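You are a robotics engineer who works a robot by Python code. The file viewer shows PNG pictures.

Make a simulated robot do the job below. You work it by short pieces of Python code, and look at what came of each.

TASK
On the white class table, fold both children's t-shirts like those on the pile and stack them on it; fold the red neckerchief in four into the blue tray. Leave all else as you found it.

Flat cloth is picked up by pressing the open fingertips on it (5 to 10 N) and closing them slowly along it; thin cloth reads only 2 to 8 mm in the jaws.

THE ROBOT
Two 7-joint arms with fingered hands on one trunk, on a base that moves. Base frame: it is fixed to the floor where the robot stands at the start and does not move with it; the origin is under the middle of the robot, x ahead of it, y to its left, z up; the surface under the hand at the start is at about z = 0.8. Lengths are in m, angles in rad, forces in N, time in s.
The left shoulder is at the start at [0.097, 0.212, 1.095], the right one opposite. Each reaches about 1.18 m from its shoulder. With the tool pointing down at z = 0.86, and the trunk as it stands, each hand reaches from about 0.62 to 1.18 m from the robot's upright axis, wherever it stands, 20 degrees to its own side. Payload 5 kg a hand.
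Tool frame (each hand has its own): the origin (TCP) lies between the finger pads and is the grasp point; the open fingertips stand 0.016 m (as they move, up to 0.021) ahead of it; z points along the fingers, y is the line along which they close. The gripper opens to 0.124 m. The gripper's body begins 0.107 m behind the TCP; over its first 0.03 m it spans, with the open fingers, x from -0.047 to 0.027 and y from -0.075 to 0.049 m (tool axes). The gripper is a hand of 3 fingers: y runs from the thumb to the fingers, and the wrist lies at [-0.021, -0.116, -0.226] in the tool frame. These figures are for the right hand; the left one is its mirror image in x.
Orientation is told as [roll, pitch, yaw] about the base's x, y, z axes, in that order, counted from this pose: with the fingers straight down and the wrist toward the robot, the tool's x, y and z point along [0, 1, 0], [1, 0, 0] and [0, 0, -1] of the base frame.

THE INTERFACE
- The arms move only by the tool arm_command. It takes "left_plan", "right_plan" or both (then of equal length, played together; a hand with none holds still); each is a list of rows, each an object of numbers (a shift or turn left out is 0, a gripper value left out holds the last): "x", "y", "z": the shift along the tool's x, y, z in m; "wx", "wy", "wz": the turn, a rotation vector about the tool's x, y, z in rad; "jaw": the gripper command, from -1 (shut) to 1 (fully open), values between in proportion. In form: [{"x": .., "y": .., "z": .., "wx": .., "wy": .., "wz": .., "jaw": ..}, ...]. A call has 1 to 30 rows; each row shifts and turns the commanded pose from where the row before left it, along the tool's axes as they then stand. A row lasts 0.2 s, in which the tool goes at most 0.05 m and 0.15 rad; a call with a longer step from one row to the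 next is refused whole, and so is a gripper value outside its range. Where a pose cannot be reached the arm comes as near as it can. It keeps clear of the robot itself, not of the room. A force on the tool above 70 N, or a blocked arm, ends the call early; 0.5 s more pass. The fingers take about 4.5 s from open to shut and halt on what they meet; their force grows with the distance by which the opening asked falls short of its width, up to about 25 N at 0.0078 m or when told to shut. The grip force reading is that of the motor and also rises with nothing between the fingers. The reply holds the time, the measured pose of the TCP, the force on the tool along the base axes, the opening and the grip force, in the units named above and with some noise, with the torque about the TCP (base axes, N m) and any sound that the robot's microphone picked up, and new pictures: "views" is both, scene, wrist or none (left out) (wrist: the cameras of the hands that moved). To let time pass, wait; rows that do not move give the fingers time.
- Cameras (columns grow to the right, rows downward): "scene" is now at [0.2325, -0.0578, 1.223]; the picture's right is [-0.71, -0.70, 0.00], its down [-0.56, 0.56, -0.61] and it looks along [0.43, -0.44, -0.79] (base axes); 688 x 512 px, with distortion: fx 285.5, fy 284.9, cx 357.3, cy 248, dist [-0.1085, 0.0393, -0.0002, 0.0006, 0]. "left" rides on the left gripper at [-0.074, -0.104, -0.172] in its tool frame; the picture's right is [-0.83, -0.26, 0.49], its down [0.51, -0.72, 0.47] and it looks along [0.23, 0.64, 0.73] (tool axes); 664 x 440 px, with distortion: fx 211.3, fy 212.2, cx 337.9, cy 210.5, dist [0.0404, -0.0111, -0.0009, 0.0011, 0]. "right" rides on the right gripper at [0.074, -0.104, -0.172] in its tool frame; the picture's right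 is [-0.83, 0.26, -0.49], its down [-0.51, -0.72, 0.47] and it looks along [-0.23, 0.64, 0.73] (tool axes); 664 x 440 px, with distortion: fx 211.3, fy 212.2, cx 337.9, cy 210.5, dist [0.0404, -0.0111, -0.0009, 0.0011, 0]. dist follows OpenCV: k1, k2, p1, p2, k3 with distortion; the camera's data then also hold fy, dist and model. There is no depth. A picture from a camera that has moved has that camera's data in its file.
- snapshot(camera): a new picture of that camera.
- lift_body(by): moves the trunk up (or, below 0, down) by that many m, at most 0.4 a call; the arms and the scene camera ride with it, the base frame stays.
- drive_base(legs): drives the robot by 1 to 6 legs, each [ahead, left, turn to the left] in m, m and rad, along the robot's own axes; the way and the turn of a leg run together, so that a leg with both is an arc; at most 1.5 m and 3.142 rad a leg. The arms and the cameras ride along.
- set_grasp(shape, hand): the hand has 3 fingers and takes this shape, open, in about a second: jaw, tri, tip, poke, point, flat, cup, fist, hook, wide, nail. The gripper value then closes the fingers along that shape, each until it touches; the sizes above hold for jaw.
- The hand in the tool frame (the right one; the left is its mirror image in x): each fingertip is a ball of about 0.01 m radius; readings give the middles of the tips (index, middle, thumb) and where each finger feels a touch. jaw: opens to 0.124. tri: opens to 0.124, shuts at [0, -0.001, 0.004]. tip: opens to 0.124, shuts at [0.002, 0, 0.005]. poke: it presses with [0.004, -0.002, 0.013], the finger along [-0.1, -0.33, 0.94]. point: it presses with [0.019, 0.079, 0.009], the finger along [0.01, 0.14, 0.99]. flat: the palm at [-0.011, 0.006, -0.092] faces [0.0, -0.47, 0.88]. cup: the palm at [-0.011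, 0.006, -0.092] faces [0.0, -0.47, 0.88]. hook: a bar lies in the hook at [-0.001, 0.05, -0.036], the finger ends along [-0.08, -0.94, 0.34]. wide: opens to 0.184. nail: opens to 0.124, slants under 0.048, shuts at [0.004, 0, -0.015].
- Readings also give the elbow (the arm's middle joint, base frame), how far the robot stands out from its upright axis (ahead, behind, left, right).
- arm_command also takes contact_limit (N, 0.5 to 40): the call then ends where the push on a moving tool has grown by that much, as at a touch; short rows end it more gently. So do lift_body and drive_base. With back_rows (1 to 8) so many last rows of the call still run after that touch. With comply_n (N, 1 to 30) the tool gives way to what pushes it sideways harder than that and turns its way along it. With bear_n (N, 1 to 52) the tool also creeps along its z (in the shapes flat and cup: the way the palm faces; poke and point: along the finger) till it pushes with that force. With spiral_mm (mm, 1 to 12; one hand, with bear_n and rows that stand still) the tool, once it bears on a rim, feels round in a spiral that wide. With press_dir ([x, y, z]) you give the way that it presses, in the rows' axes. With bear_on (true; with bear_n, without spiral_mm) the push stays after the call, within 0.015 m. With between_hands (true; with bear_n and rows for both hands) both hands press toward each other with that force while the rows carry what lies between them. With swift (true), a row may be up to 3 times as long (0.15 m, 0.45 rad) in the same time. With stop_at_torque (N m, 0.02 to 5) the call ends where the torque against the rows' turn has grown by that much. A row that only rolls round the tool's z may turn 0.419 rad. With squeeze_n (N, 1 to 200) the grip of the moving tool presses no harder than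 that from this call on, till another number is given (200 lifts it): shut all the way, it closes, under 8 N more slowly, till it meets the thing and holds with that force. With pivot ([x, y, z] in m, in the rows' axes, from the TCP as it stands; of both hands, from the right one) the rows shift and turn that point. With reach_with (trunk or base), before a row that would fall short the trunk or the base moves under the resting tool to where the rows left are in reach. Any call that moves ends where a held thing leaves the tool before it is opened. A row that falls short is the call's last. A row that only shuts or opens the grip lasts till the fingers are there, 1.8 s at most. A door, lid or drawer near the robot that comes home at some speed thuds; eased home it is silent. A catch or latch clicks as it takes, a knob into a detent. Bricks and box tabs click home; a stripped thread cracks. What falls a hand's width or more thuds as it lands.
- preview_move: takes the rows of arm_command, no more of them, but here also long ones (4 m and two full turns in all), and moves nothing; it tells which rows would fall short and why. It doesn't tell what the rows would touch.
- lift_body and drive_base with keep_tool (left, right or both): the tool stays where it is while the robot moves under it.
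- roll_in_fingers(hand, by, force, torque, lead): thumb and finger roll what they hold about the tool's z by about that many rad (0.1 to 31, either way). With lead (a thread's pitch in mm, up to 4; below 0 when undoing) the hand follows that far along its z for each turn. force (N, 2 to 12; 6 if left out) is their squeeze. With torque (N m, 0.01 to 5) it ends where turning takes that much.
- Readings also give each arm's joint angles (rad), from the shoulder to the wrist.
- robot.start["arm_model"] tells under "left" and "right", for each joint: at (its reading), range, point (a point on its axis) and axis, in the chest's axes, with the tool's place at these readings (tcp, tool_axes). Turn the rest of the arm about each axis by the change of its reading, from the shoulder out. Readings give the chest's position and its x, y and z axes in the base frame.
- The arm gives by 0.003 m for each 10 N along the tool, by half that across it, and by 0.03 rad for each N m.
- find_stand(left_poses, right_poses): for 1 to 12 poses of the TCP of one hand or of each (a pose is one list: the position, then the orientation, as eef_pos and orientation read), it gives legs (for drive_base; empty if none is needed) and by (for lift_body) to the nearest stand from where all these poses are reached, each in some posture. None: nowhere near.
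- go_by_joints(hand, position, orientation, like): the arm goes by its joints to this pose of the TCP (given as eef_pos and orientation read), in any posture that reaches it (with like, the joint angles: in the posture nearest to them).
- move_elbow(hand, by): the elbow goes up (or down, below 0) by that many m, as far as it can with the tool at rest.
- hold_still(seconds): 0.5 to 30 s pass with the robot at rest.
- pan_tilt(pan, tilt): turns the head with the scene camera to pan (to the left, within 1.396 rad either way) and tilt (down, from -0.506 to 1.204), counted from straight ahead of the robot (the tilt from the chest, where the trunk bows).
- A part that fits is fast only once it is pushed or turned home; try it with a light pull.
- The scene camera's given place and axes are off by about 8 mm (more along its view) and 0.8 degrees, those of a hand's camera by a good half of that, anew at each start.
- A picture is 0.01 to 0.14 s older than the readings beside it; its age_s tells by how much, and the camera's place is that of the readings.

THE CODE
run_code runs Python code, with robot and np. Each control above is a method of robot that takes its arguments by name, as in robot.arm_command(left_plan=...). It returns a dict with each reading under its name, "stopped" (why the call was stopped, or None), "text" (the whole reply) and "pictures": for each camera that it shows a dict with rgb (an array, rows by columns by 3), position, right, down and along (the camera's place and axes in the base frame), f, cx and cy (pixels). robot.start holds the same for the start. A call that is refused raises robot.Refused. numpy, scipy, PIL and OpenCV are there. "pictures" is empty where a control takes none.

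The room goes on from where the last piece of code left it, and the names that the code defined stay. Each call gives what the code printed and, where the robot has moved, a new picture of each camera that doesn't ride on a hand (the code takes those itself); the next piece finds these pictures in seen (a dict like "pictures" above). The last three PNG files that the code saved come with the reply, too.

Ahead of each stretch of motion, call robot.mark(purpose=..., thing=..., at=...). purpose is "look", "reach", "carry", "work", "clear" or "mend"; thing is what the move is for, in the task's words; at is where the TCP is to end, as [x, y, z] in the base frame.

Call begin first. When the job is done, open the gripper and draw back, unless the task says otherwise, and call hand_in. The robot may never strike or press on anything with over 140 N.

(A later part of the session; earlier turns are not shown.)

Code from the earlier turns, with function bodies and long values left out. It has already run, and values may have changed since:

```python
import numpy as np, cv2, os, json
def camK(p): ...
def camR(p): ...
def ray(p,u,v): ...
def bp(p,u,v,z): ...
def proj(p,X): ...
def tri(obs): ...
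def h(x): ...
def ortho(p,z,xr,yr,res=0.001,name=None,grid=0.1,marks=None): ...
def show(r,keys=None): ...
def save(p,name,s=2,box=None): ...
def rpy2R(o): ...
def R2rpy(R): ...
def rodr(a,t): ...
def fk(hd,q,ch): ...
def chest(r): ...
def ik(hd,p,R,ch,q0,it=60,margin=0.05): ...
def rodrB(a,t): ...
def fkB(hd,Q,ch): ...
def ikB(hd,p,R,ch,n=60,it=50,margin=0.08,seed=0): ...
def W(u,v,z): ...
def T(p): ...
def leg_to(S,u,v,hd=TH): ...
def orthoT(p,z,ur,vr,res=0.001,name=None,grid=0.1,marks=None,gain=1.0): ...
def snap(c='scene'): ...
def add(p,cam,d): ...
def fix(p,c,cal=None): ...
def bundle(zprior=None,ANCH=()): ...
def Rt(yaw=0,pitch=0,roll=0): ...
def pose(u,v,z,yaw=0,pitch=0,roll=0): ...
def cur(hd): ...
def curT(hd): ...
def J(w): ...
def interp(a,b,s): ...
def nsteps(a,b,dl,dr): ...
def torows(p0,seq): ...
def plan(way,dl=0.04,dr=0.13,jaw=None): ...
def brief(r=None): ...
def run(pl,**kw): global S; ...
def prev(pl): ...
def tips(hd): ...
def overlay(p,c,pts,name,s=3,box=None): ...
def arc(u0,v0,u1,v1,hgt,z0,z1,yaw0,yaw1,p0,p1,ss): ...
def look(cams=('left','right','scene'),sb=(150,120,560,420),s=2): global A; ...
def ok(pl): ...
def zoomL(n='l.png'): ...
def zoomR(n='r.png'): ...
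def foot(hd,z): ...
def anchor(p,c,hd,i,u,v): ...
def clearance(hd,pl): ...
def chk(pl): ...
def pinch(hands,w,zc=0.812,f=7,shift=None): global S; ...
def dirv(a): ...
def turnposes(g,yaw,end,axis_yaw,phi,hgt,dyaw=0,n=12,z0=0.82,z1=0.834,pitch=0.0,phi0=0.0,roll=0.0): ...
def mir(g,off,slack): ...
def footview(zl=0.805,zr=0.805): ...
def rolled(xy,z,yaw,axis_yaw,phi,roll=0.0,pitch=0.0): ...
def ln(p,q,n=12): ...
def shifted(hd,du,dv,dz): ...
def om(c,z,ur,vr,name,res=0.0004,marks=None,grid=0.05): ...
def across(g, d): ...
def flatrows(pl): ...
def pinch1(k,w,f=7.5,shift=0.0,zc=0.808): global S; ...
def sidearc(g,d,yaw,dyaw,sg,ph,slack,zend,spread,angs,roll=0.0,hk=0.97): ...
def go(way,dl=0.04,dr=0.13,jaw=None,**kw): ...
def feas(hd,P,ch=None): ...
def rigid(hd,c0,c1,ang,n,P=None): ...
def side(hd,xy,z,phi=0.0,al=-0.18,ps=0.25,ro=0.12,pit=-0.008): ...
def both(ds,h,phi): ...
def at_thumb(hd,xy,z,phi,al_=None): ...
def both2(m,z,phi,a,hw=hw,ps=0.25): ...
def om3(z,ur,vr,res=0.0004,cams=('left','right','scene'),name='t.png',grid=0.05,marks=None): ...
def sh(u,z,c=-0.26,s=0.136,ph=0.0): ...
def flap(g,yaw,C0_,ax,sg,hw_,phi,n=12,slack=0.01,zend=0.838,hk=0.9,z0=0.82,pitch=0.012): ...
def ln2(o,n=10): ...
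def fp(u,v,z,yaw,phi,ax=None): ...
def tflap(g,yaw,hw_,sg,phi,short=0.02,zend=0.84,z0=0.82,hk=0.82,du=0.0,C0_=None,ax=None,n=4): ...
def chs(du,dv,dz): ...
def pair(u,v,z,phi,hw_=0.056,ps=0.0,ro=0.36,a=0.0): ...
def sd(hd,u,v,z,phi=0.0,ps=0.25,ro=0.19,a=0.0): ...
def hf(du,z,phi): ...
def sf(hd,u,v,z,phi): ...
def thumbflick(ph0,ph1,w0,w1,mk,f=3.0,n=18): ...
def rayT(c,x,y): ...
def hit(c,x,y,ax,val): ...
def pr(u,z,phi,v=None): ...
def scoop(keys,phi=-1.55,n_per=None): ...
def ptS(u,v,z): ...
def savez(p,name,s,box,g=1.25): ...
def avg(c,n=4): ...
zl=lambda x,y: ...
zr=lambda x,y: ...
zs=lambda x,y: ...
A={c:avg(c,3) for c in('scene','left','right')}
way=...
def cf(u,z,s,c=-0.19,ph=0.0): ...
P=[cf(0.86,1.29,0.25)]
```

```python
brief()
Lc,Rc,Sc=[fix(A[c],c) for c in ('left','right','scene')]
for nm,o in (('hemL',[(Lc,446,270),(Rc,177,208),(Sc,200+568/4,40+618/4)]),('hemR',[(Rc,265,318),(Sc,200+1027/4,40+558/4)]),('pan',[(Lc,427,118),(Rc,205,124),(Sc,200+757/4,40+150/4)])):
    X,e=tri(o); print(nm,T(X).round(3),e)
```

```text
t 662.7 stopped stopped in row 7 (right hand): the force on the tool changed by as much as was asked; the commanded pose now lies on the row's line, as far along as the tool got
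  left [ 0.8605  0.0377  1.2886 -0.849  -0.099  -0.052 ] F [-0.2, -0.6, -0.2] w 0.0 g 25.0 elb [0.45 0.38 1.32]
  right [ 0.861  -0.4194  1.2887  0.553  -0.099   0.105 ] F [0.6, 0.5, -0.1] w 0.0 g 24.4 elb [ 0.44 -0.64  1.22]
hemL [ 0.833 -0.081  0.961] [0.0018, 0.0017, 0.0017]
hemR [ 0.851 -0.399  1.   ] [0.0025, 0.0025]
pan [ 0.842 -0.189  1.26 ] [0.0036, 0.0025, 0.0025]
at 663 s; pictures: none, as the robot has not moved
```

```python
def cf2(u,z,ang,ph=0.0,s=0.2255,c=-0.19,k=0.025):
    d=np.array([-np.sin(ang),np.cos(ang)])*k
    return pose(u+d[0],c+s,z+d[1],-0.85,-0.1,-0.05+ph*0.7), pose(u-d[0],c-s,z-d[1]+0.003,0.55,-0.1-ph*0.8,0.1-ph*0.4)
robot.mark(purpose='work',thing='green t-shirt',at=[float(x) for x in W(0.575,0.035,0.84)])
P=[cf2(0.94,1.185,0),cf2(0.972,1.135,0),cf2(0.955,1.095,0.1),cf2(0.87,1.035,0.5,0.05),cf2(0.76,0.955,0.95,0.1),cf2(0.665,0.882,1.35,0.15),cf2(0.61,0.845,1.55,0.15)]
go({'left':[p[0] for p in P],'right':[p[1] for p in P]},dl=[0.03,0.022,0.02,0.028,0.03,0.03,0.022])
look(['left','right'])
om3(0.81,(0.40,1.0),(-0.52,0.12),0.0011)
```

```text
reach True {'left': (0.121, 'palm', 'table', 29), 'right': (0.118, 'palm', 'table', 29)}
t 670.7 stopped None
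  left [ 0.5848  0.0344  0.846  -0.849  -0.105   0.052 ] F [0.5, -0.4, -0.3] w 0.0 g 24.6 elb [0.25 0.49 1.16]
  right [ 0.6358 -0.4155  0.8476  0.549  -0.222   0.042 ] F [0.7, 0.3, 0.2] w 0.0 g 25.2 elb [ 0.13 -0.75  1.06]
at 671 s; pictures: scene, l.png, r.png, t.png
```

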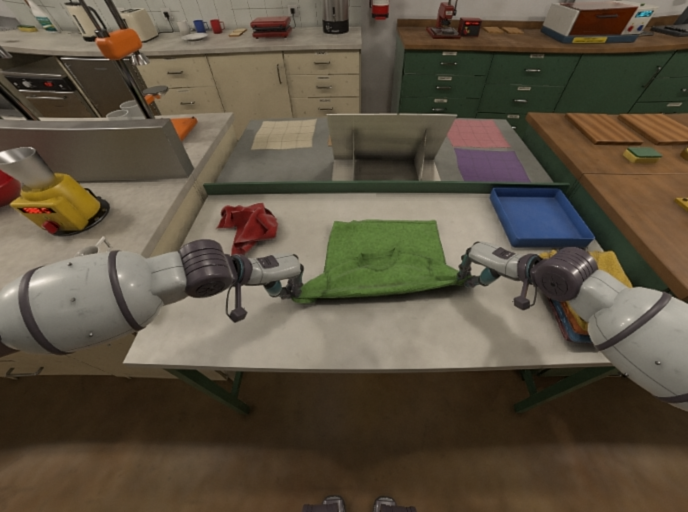

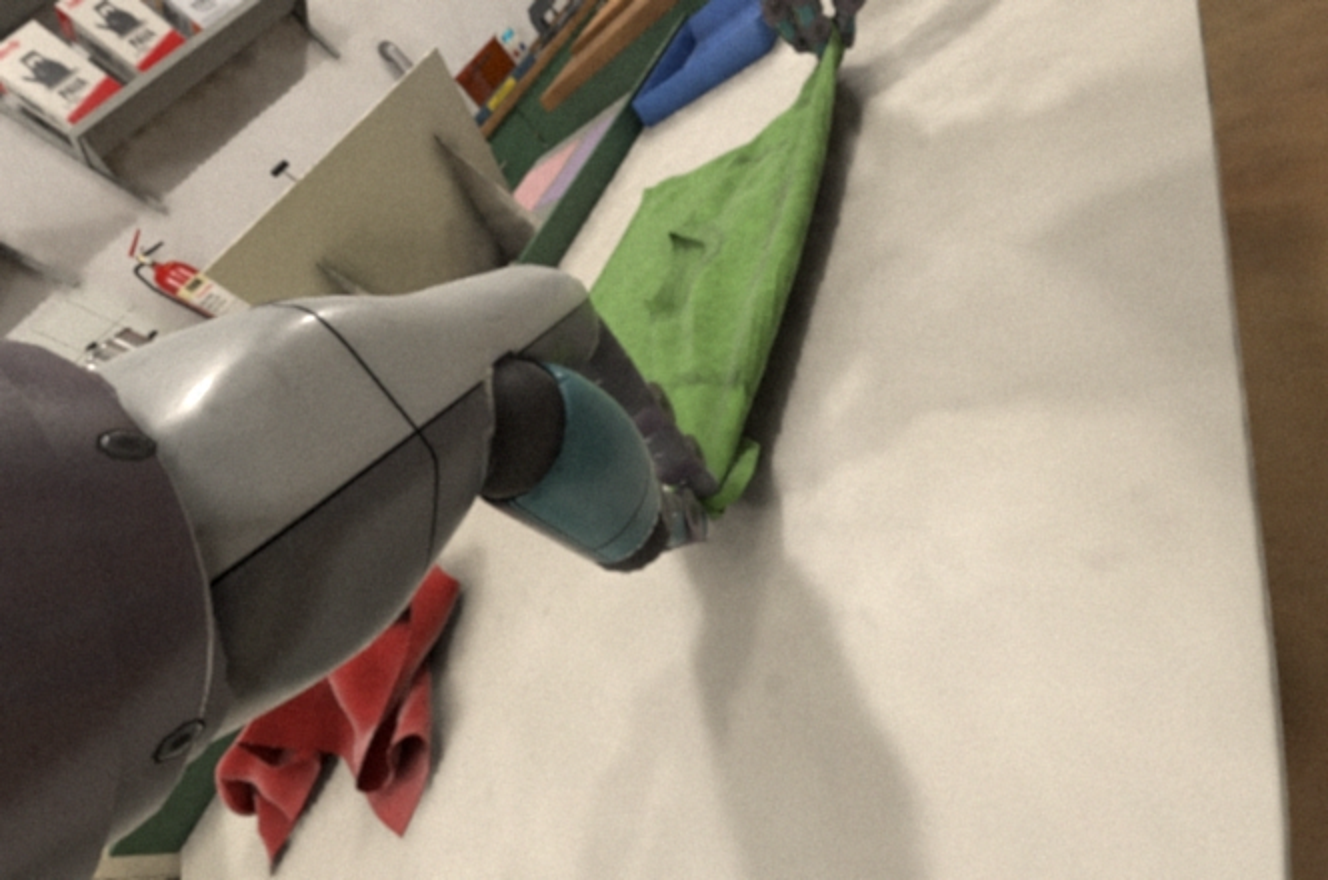

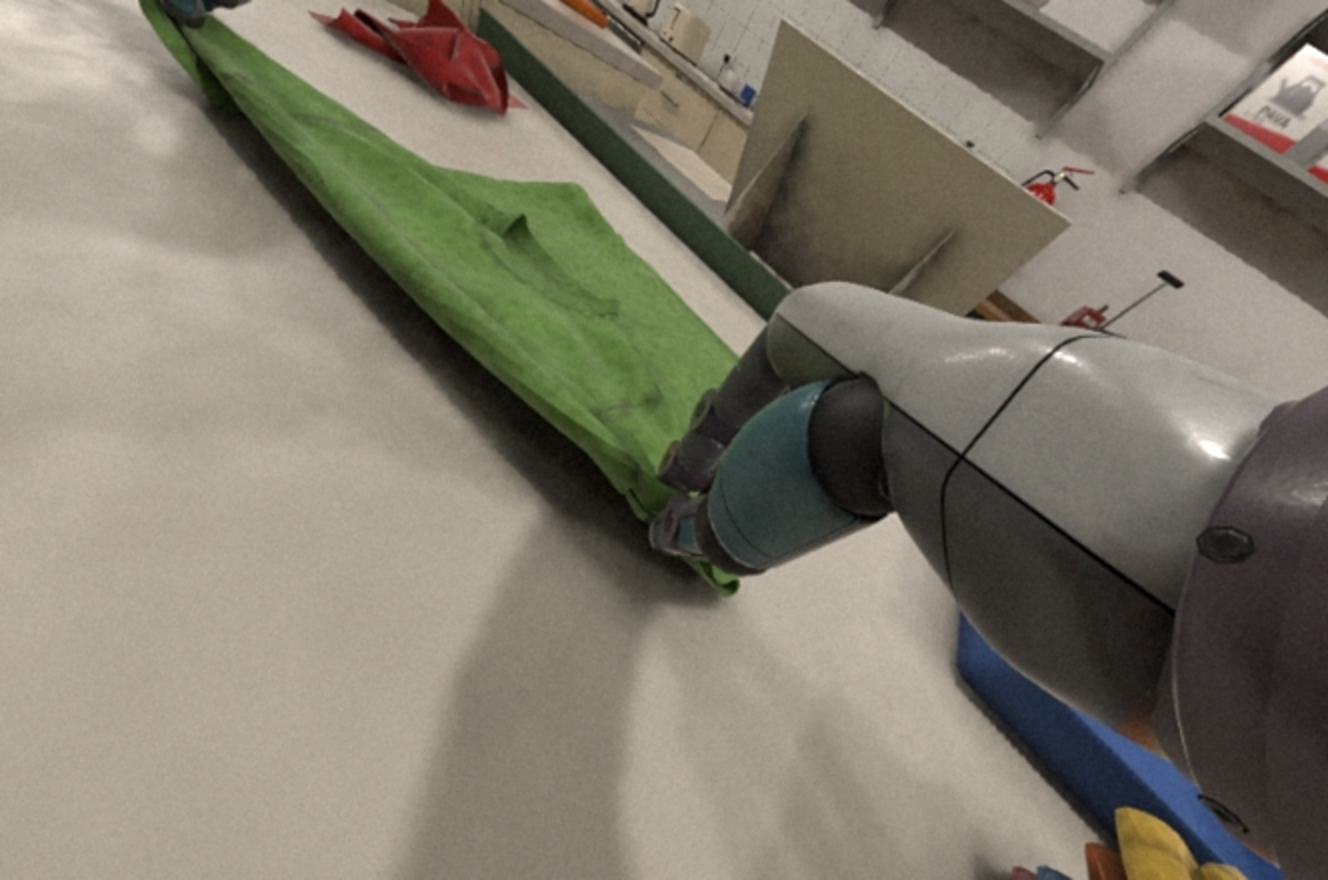

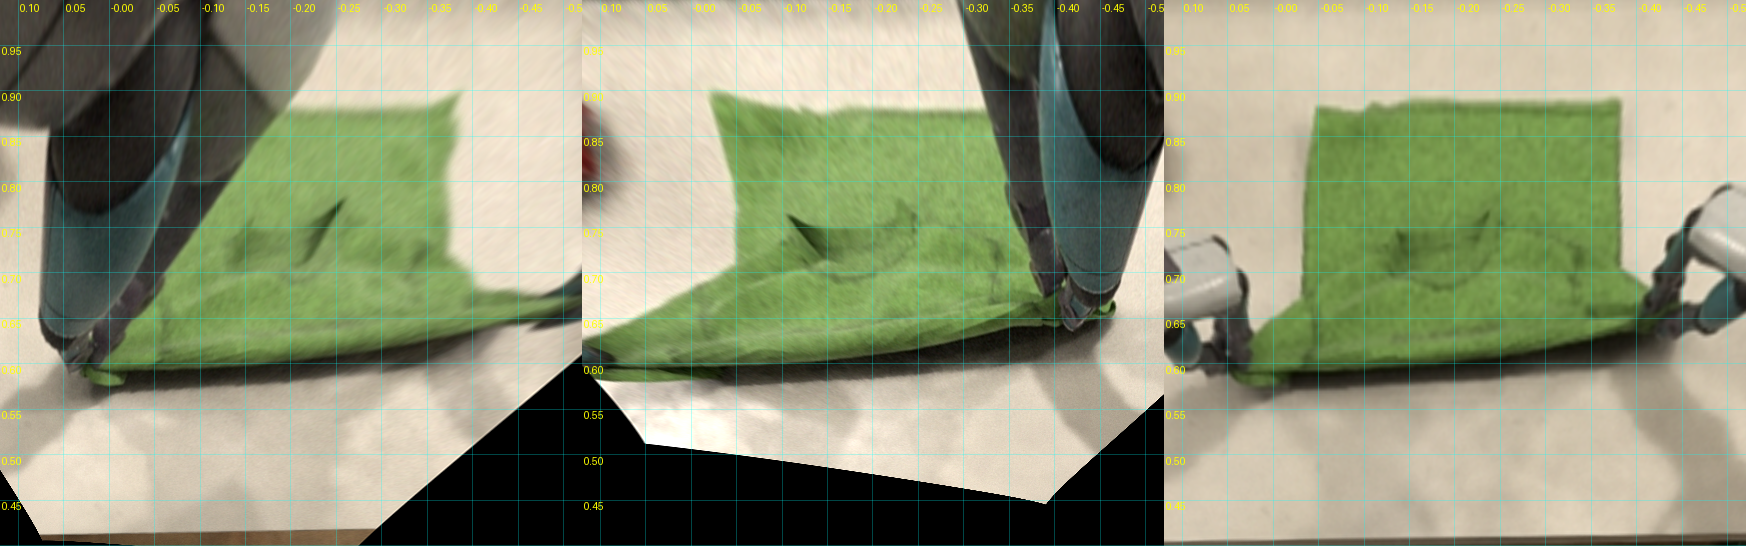

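```python
go({'left':[shifted('left',-0.004,0,-0.016)],'right':[shifted('right',-0.004,0,-0.014)]},dl=0.01)
S=robot.arm_command(left_plan=[{'jaw':J(0.04)}]*2,right_plan=[{'jaw':J(0.04)}]*2); brief()
assert min(S['left_gripper_width'],S['right_gripper_width'])>0.03
robot.mark(purpose='reach',thing='green t-shirt',at=[float(x) for x in W(0.73,-0.135,0.825)])
go({'left':[shifted('left',0,0.005,0.04),pose(0.66,-0.06,0.90,-0.5,0,-0.08),sd('left',0.722,-0.125,0.88,0,0.25,0.15)],
    'right':[shifted('right',0,-0.005,0.04),pose(0.69,-0.33,0.90,0.4,-0.05,0.1),sd('right',0.732,-0.252,0.883,0,0.25,0.15)]},dl=[0.02,0.035,0.03])
A={c:avg(c,3) for c in('scene','left','right')}
save(A['left'],'l.png'); save(A['right'],'r.png')
mk=[t[:2] for t in tips('left')]+[t[:2] for t in tips('right')]
om3(0.815,(0.54,0.84),(-0.50,0.10),0.001,marks=mk)
```

```text
reach True {'left': (0.105, 'palm', 'table', 1), 'right': (0.104, 'palm', 'table', 1)}
t 671.5 stopped None
  left [ 0.5803  0.0349  0.8307 -0.851  -0.105   0.052 ] F [0.2, -0.5, -0.2] w 0.0 g 24.7 elb [0.24 0.49 1.15]
  right [ 0.6318 -0.4157  0.8342  0.548  -0.222   0.042 ] F [0.6, 0.2, 0.3] w 0.0 g 24.8 elb [ 0.13 -0.75  1.06]
t 673.0 stopped None
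  left [ 0.5803  0.035   0.8308 -0.849  -0.105   0.052 ] F [0.3, 0.0, -0.1] w 0.0407 g 0.1 elb [0.24 0.49 1.15]
  right [ 0.6315 -0.4157  0.8342  0.549  -0.222   0.042 ] F [0.4, -0.1, 0.4] w 0.0407 g 0.0 elb [ 0.13 -0.75  1.06]
reach True {'left': (0.119, 'palm', 'table', 0), 'right': (0.113, 'elbow', 'pile', 10)}
t 676.2 stopped None
  left [ 0.7225 -0.1249  0.8793 -0.255   0.005  -0.154 ] F [0.5, 0.0, -0.4] w 0.0407 g 0.1 elb [0.39 0.34 1.07]
  right [ 0.733  -0.2514  0.8822  0.251   0.      0.144 ] F [0.2, 0.0, 0.1] w 0.0407 g 0.1 elb [ 0.3  -0.59  0.97]
at 676 s; pictures: scene, l.png, r.png, t.png
```

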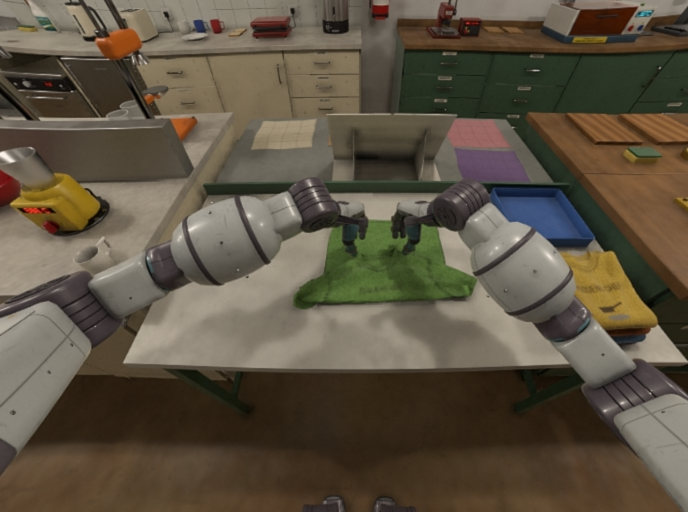

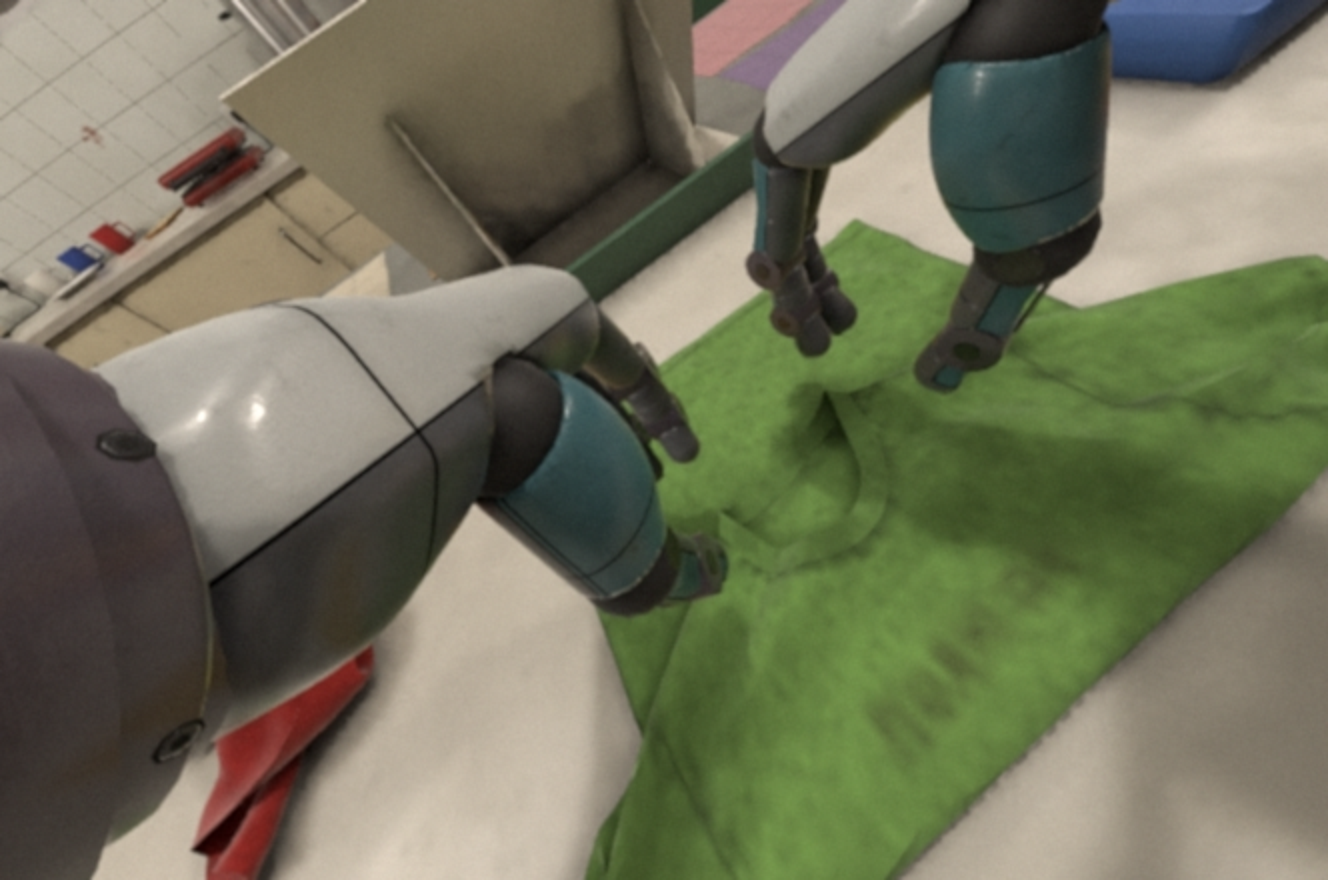

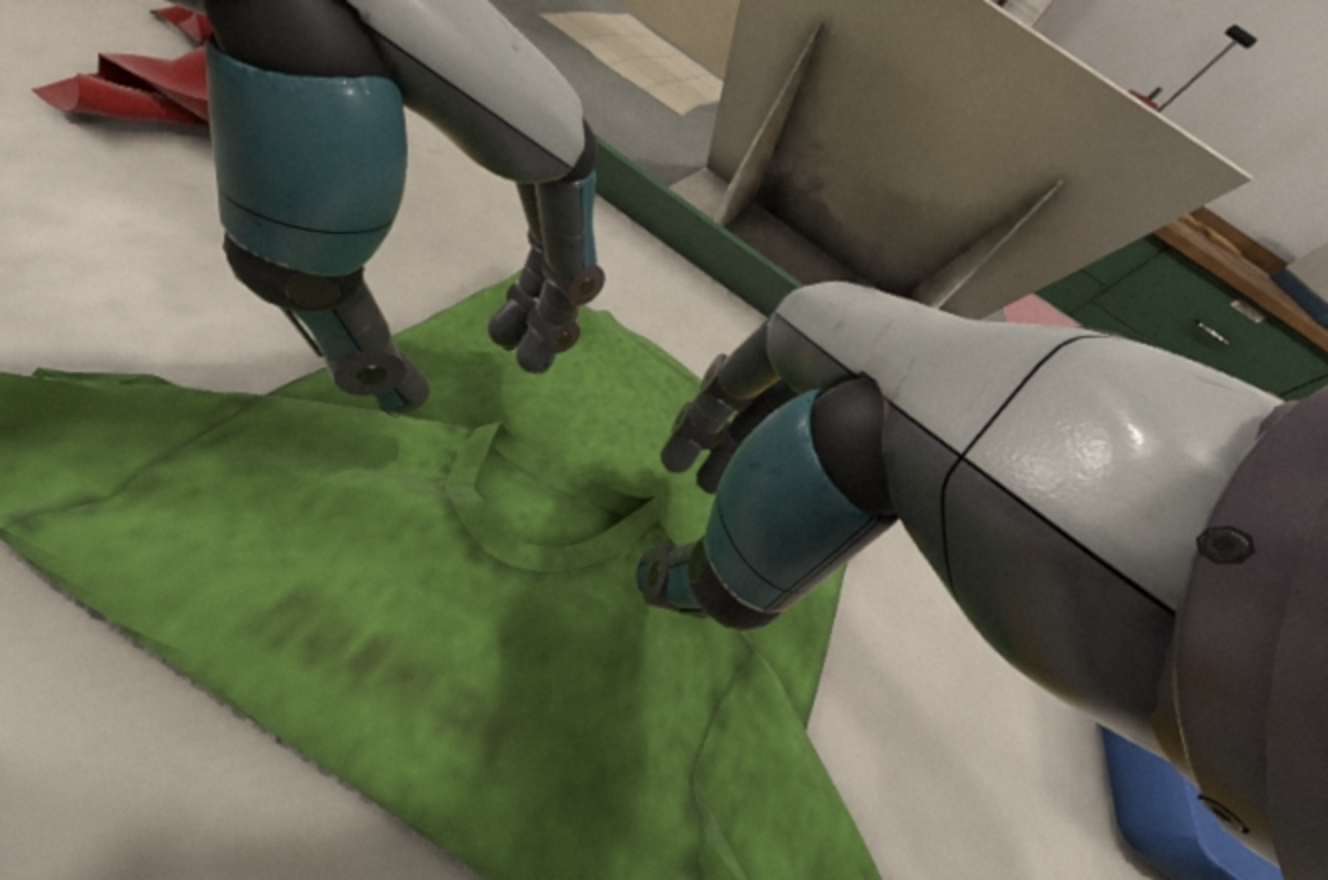

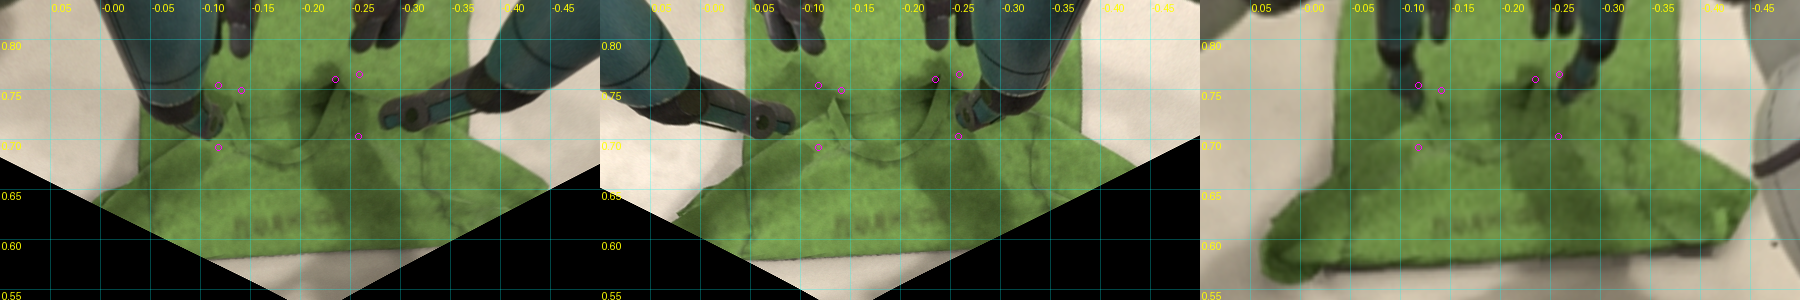

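```python
go({'left':[sd('left',0.727,-0.127,0.836,-0.035,0.25,0.12)],'right':[sd('right',0.742,-0.249,0.839,-0.035,0.25,0.12)]},dl=0.014,jaw={'left':J(0.046),'right':J(0.046)})
run(plan({'left':[shifted('left',0,0,-0.02)],'right':[shifted('right',0,0,-0.02)]},dl=0.003),contact_limit=1.5)
n=9; rows=[{'jaw':-1,'y':-0.021/n}]*n+[{'jaw':-1}]*3
S=robot.arm_command(left_plan=rows,right_plan=rows); brief()
robot.mark(purpose='work',thing='green t-shirt',at=[float(x) for x in W(0.47,-0.135,0.835)])
gl=curT('left')[:2]; gr=curT('right')[:2]
def nf(du,z,phi): return sd('left',gl[0]+du,gl[1],z,phi,0.25,0.12),sd('right',gr[0]+du,gr[1],z+0.003,phi,0.25,0.12)
P=[nf(-0.004,0.84,-0.06),nf(-0.025,0.866,-0.15)]
go({'left':[p[0] for p in P],'right':[p[1] for p in P]},dl=0.014)
look(['left','right'])
```

```text
reach True {'left': (0.113, 'palm', 'table', 3), 'right': (0.113, 'elbow', 'pile', 0)}
t 677.6 stopped None
  left [ 0.7271 -0.1272  0.8359 -0.248  -0.031  -0.108 ] F [0.4, 0.1, 0.0] w 0.0452 g 0.0 elb [0.39 0.32 1.05]
  right [ 0.742  -0.2496  0.8385  0.248  -0.029   0.112 ] F [0.4, 0.0, 0.1] w 0.046 g 0.1 elb [ 0.29 -0.58  0.96]
t 679.7 stopped stopped in row 7 (right hand): the force on the tool changed by as much as was asked; the commanded pose now lies on the row's line, as far along as the tool got
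  left [ 0.7269 -0.127   0.8195 -0.25   -0.03   -0.108 ] F [0.4, -0.3, 0.2] w 0.0464 g 0.1 elb [0.38 0.32 1.05]
  right [ 0.7415 -0.2496  0.8225  0.248  -0.028   0.112 ] F [0.5, 0.2, 1.8] w 0.0464 g 0.0 elb [ 0.28 -0.58  0.95]
t 682.6 stopped None
  left [ 0.7069 -0.121   0.8188 -0.248  -0.031  -0.108 ] F [0.3, 0.0, 1.3] w 0.0 g 24.8 elb [0.37 0.33 1.04]
  right [ 0.7219 -0.2544  0.8232  0.246  -0.031   0.112 ] F [1.2, 1.0, 3.3] w 0.0 g 24.4 elb [ 0.27 -0.59  0.95]
reach True {'left': (0.106, 'palm', 'table', 0), 'right': (0.109, 'palm', 'table', 0)}
t 685.2 stopped None
  left [ 0.6818 -0.1228  0.8665 -0.253  -0.14   -0.082 ] F [0.6, -0.3, -0.3] w 0.0 g 25.0 elb [0.36 0.35 1.05]
  right [ 0.6968 -0.2538  0.8678  0.255  -0.138   0.084 ] F [0.3, 0.4, 0.1] w 0.0 g 25.0 elb [ 0.24 -0.61  0.95]
at 685 s; pictures: scene, l.png, r.png
```

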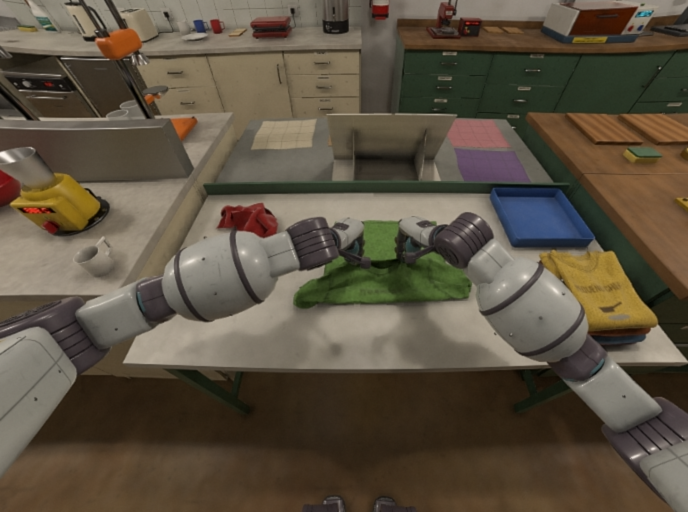

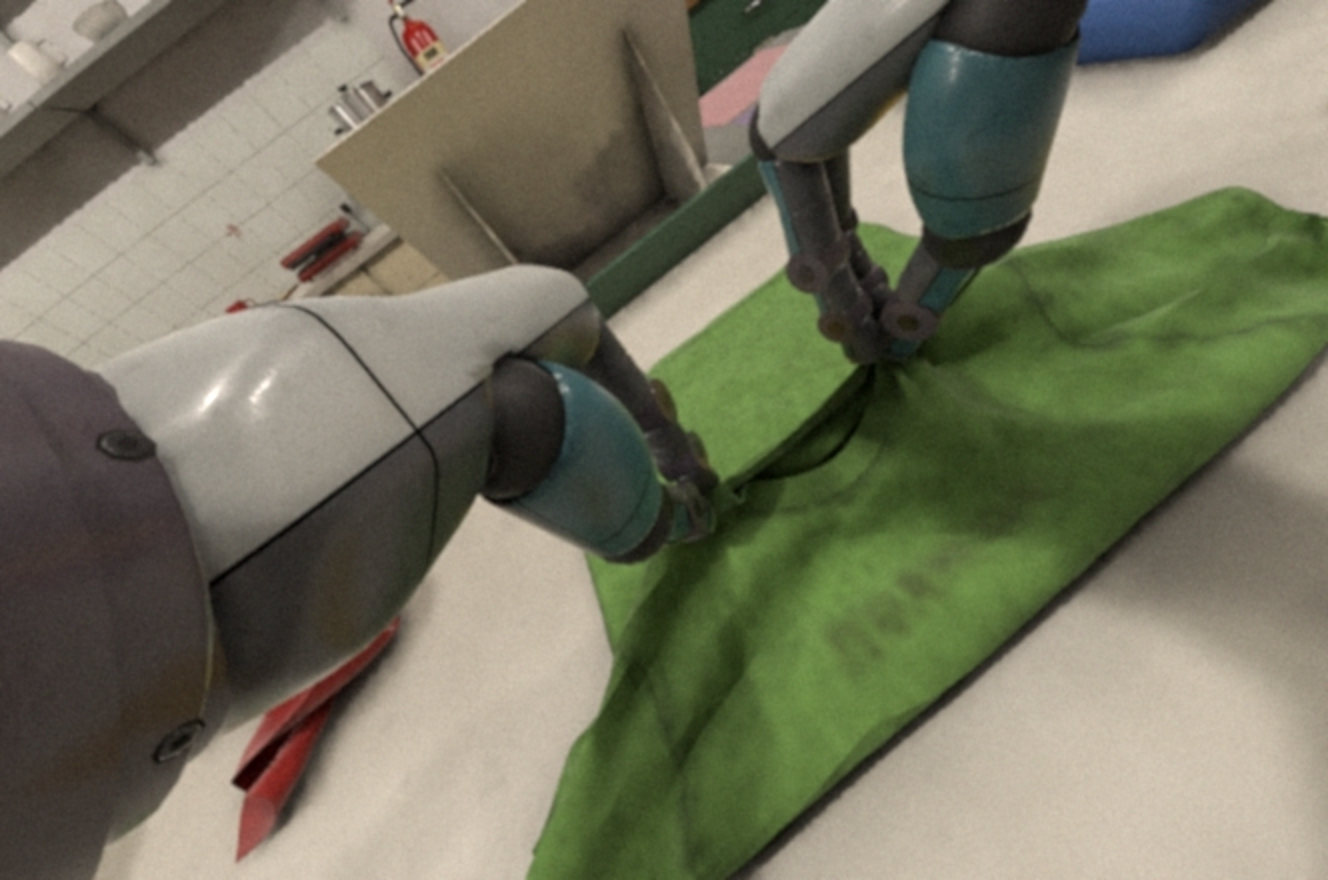

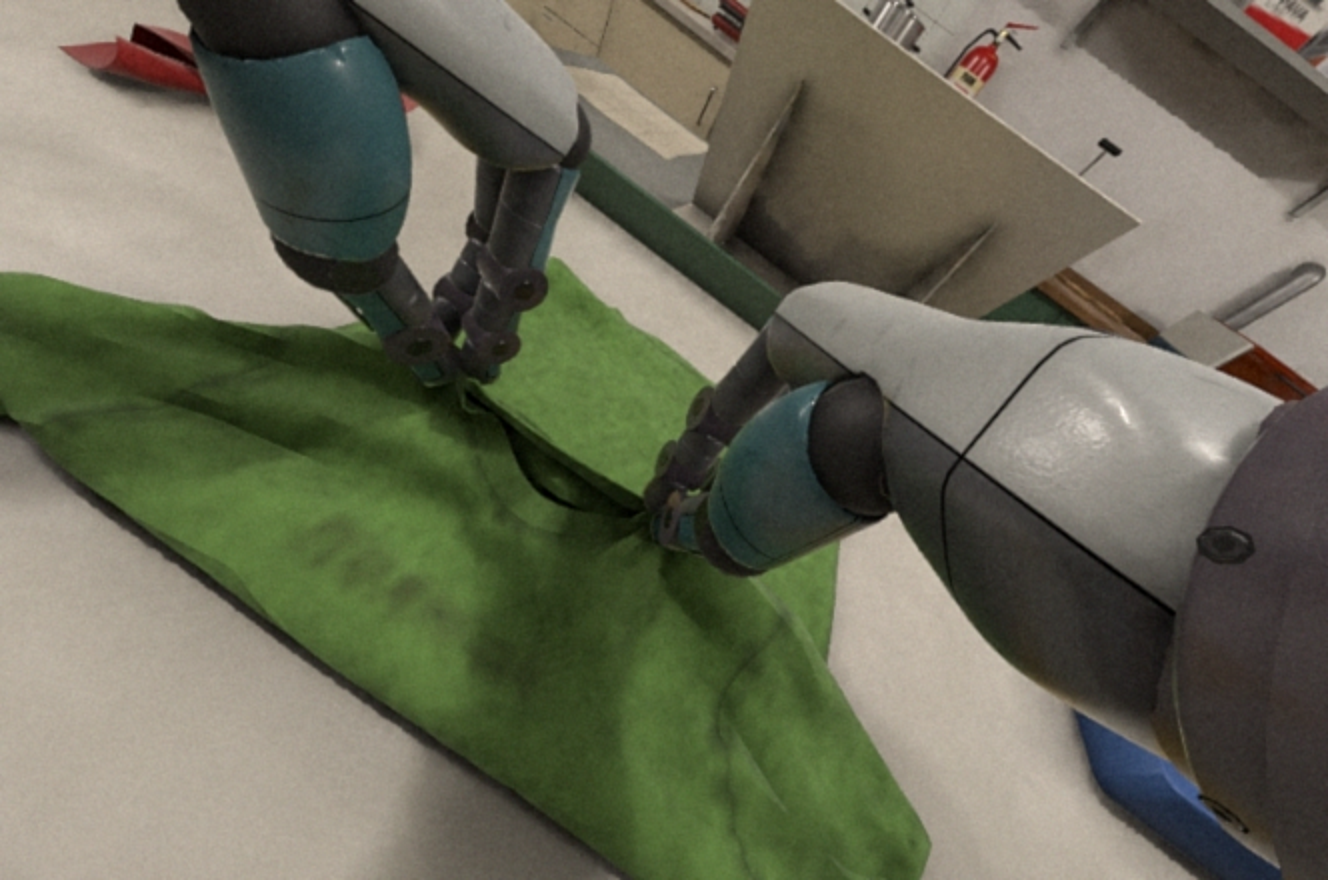

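```python
def nf2(du,z,phi,k): return sd('left',gl[0]+du,gl[1]-0.012*k,z,phi,0.25,0.12),sd('right',gr[0]+du-0.008*k,gr[1]-0.008*k,z+0.003,phi,0.25,0.12)
P=[nf2(-0.075,0.912,-0.22,0.3),nf2(-0.13,0.928,-0.28,0.6),nf2(-0.19,0.905,-0.3,0.9),nf2(-0.24,0.865,-0.28,1),nf2(-0.262,0.838,-0.25,1)]
go({'left':[p[0] for p in P],'right':[p[1] for p in P]},dl=0.026,dr=0.1)
look(['left','right'])
om('scene',0.808,(0.36,0.96),(-0.52,0.12),'o.png',0.0007)
```

```text
reach True {'left': (0.107, 'palm', 'table', 13), 'right': (0.11, 'palm', 'table', 13)}
t 688.6 stopped None
  left [ 0.4442 -0.1329  0.8374 -0.257  -0.236  -0.056 ] F [0.1, -0.2, -0.1] w 0.0 g 24.6 elb [0.25 0.38 0.99]
  right [ 0.4523 -0.2624  0.8407  0.254  -0.238   0.056 ] F [0.9, 0.2, 0.6] w 0.0 g 24.9 elb [ 0.02 -0.68  0.98]
at 689 s; pictures: scene, l.png, r.png, o.png
```

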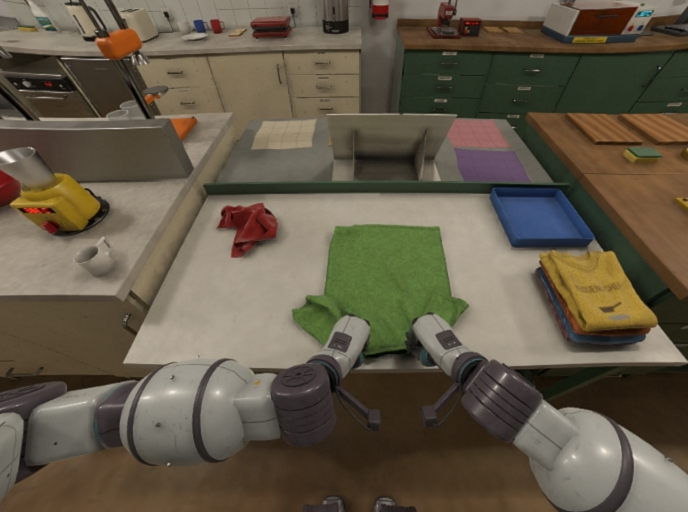

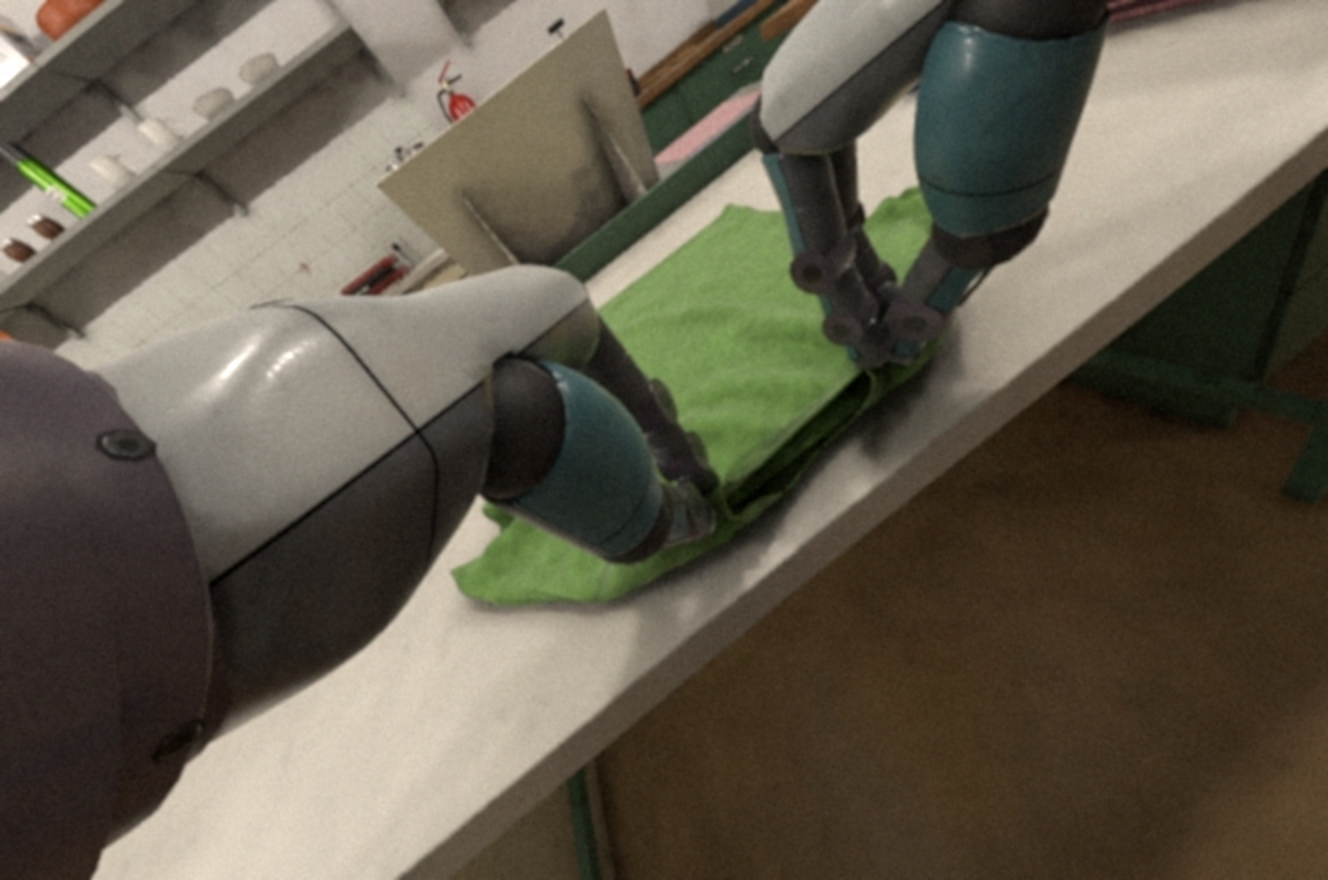

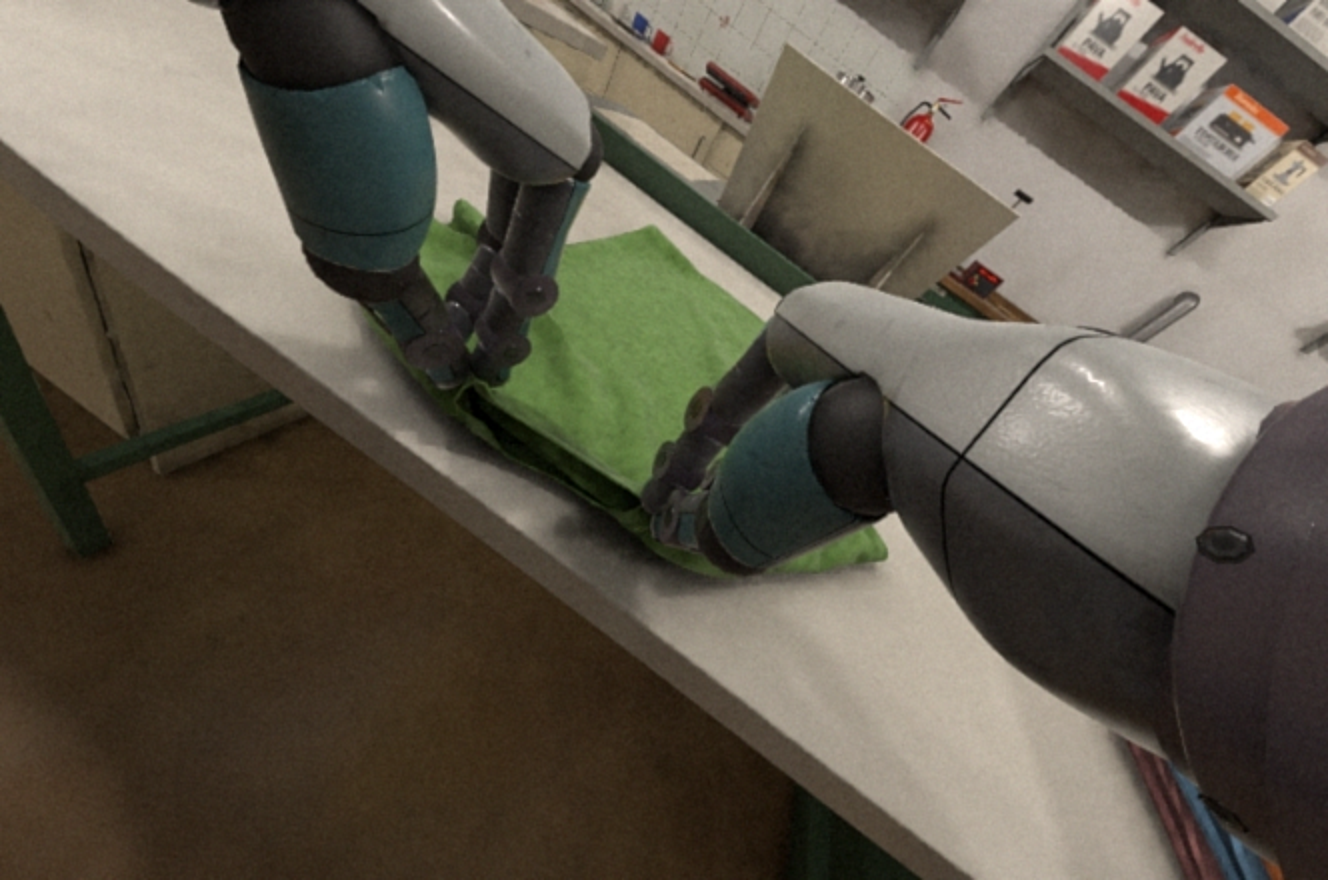

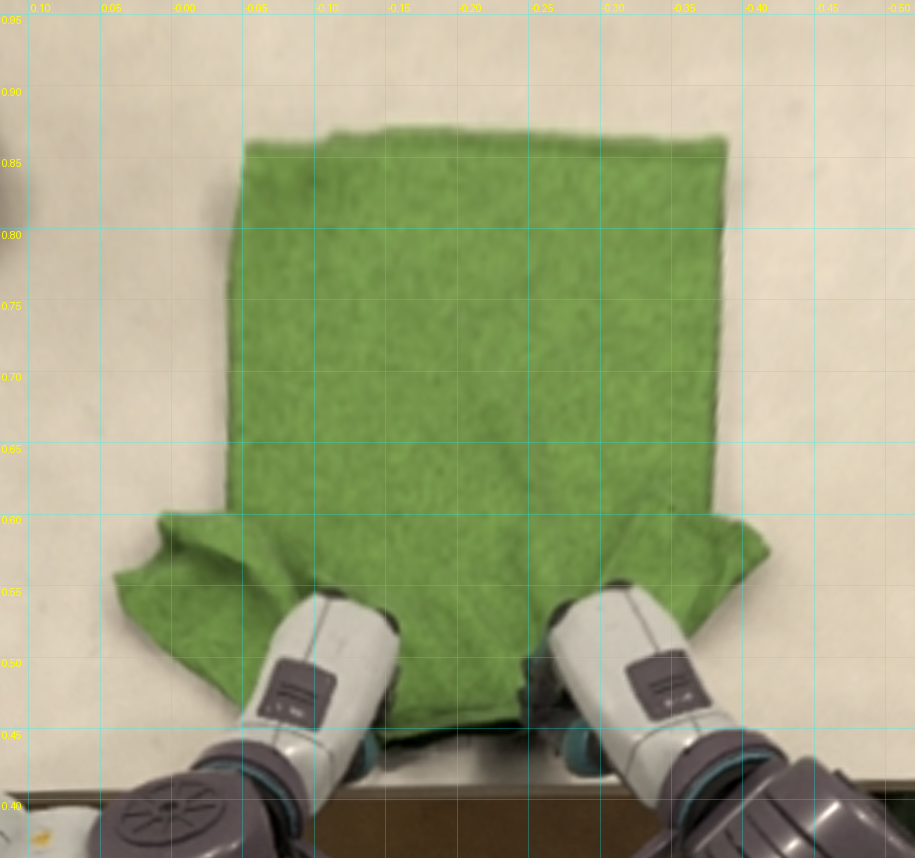

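```python
go({'left':[shifted('left',-0.003,0,-0.009)],'right':[shifted('right',-0.003,0,-0.009)]},dl=0.01)
S=robot.arm_command(left_plan=[{'jaw':J(0.036)}]*2,right_plan=[{'jaw':J(0.036)}]*2); brief()
assert min(S['left_gripper_width'],S['right_gripper_width'])>0.03
go({'left':[shifted('left',-0.006,0,0.035),pose(0.50,-0.085,0.885,-0.4,0.012,-0.05)],'right':[shifted('right',-0.006,0,0.035),pose(0.505,-0.315,0.888,0.4,0.012,0.05)]},dl=[0.018,0.03])
A={c:avg(c,3) for c in('scene','left','right')}
save(A['left'],'l.png'); save(A['right'],'r.png')
om3(0.81,(0.38,0.68),(-0.50,0.10),0.001)
```

```text
reach True {'left': (0.098, 'palm', 'table', 0), 'right': (0.101, 'palm', 'table', 0)}
t 689.4 stopped None
  left [ 0.4408 -0.1328  0.8288 -0.259  -0.237  -0.056 ] F [0.4, -0.3, 0.3] w 0.0 g 24.7 elb [0.24 0.38 0.99]
  right [ 0.4484 -0.262   0.8322  0.256  -0.238   0.056 ] F [0.9, -0.1, 1.2] w 0.0 g 24.9 elb [ 0.02 -0.68  0.98]
t 690.9 stopped None
  left [ 0.441  -0.1327  0.8283 -0.257  -0.236  -0.056 ] F [0.5, -0.1, -0.3] w 0.0369 g 0.1 elb [0.24 0.38 0.99]
  right [ 0.4487 -0.2622  0.8319  0.256  -0.238   0.056 ] F [0.5, 0.0, 0.6] w 0.0369 g 0.0 elb [ 0.02 -0.68  0.98]
right hand would fall short: row 2 (row 2: joint 4 at its end (1 is at the shoulder); short by 0.017 m and 0.0 rad; another posture of the arm reaches the last pose; with reach_with the robot looks for a place from which the rows are in reach)
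left fingertips at the last pose, as now bent (base frame): [[0.432, -0.311, 0.881], [0.449, -0.295, 0.879], [0.4, -0.264, 0.883]]
right fingertips at the last pose, as now bent (base frame): [[0.356, -0.489, 0.883], [0.356, -0.513, 0.882], [0.299, -0.496, 0.885]]
reach False {'left': (0.116, 'palm', 'table', 0), 'right': (0.119, 'palm', 'table', 0)}
Traceback (most recent call last):
  File "code193", line 4, in <module>
    go({'left':[shifted('left',-0.006,0,0.035),pose(0.50,-0.085,0.885,-0.4,0.012,-0.05)],'right':[shifted('right',-0.006,0,0.035),pose(0.505,-0.315,0.888,0.4,0.012,0.05)]},dl=[0.018,0.03])
    ~~^^^^^^^^^^^^^^^^^^^^^^^^^^^^^^^^^^^^^^^^^^^^^^^^^^^^^^^^^^^^^^^^^^^^^^^^^^^^^^^^^^^^^^^^^^^^^^^^^^^^^^^^^^^^^^^^^^^^^^^^^^^^^^^^^^^^^^^^^^^^^^^^^^^^^^^^^^^^^^^^^^^^^^^^^^^^^^^^^^^^^^
  File "code72", line 4, in go
    if not chk(pl): raise RuntimeError('check failed, nothing moved')
                    ^^^^^^^^^^^^^^^^^^^^^^^^^^^^^^^^^^^^^^^^^^^^^^^^^
RuntimeError: check failed, nothing moved
at 691 s; pictures: scene
```

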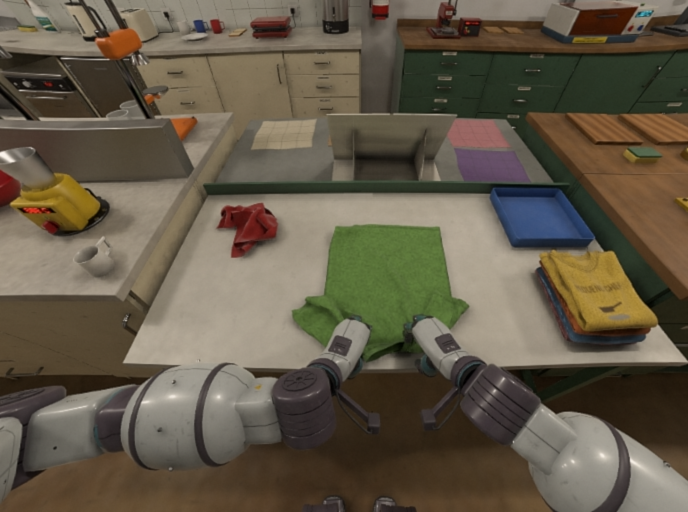

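```python
go({'left':[sd('left',0.44,-0.132,0.863,-0.05,0.25,0.12),pose(0.50,-0.085,0.885,-0.4,0.012,-0.05)],'right':[sd('right',0.448,-0.263,0.866,-0.05,0.25,0.12),pose(0.505,-0.315,0.888,0.4,0.012,0.05)]},dl=[0.018,0.03])
A={c:avg(c,3) for c in('scene','left','right')}
save(A['left'],'l.png'); save(A['right'],'r.png')
om3(0.81,(0.38,0.68),(-0.50,0.10),0.001)
```

```text
reach True {'left': (0.119, 'palm', 'table', 0), 'right': (0.122, 'palm', 'table', 0)}
t 692.5 stopped None
  left [ 0.5007 -0.085   0.8858 -0.4     0.011  -0.051 ] F [0.2, -0.1, -0.6] w 0.0369 g 0.1 elb [0.3  0.42 1.07]
  right [ 0.5061 -0.3147  0.888   0.4     0.008   0.05  ] F [0.4, 0.9, -0.4] w 0.0369 g 0.0 elb [ 0.13 -0.72  1.03]
at 693 s; pictures: scene, l.png, r.png, t.png
```

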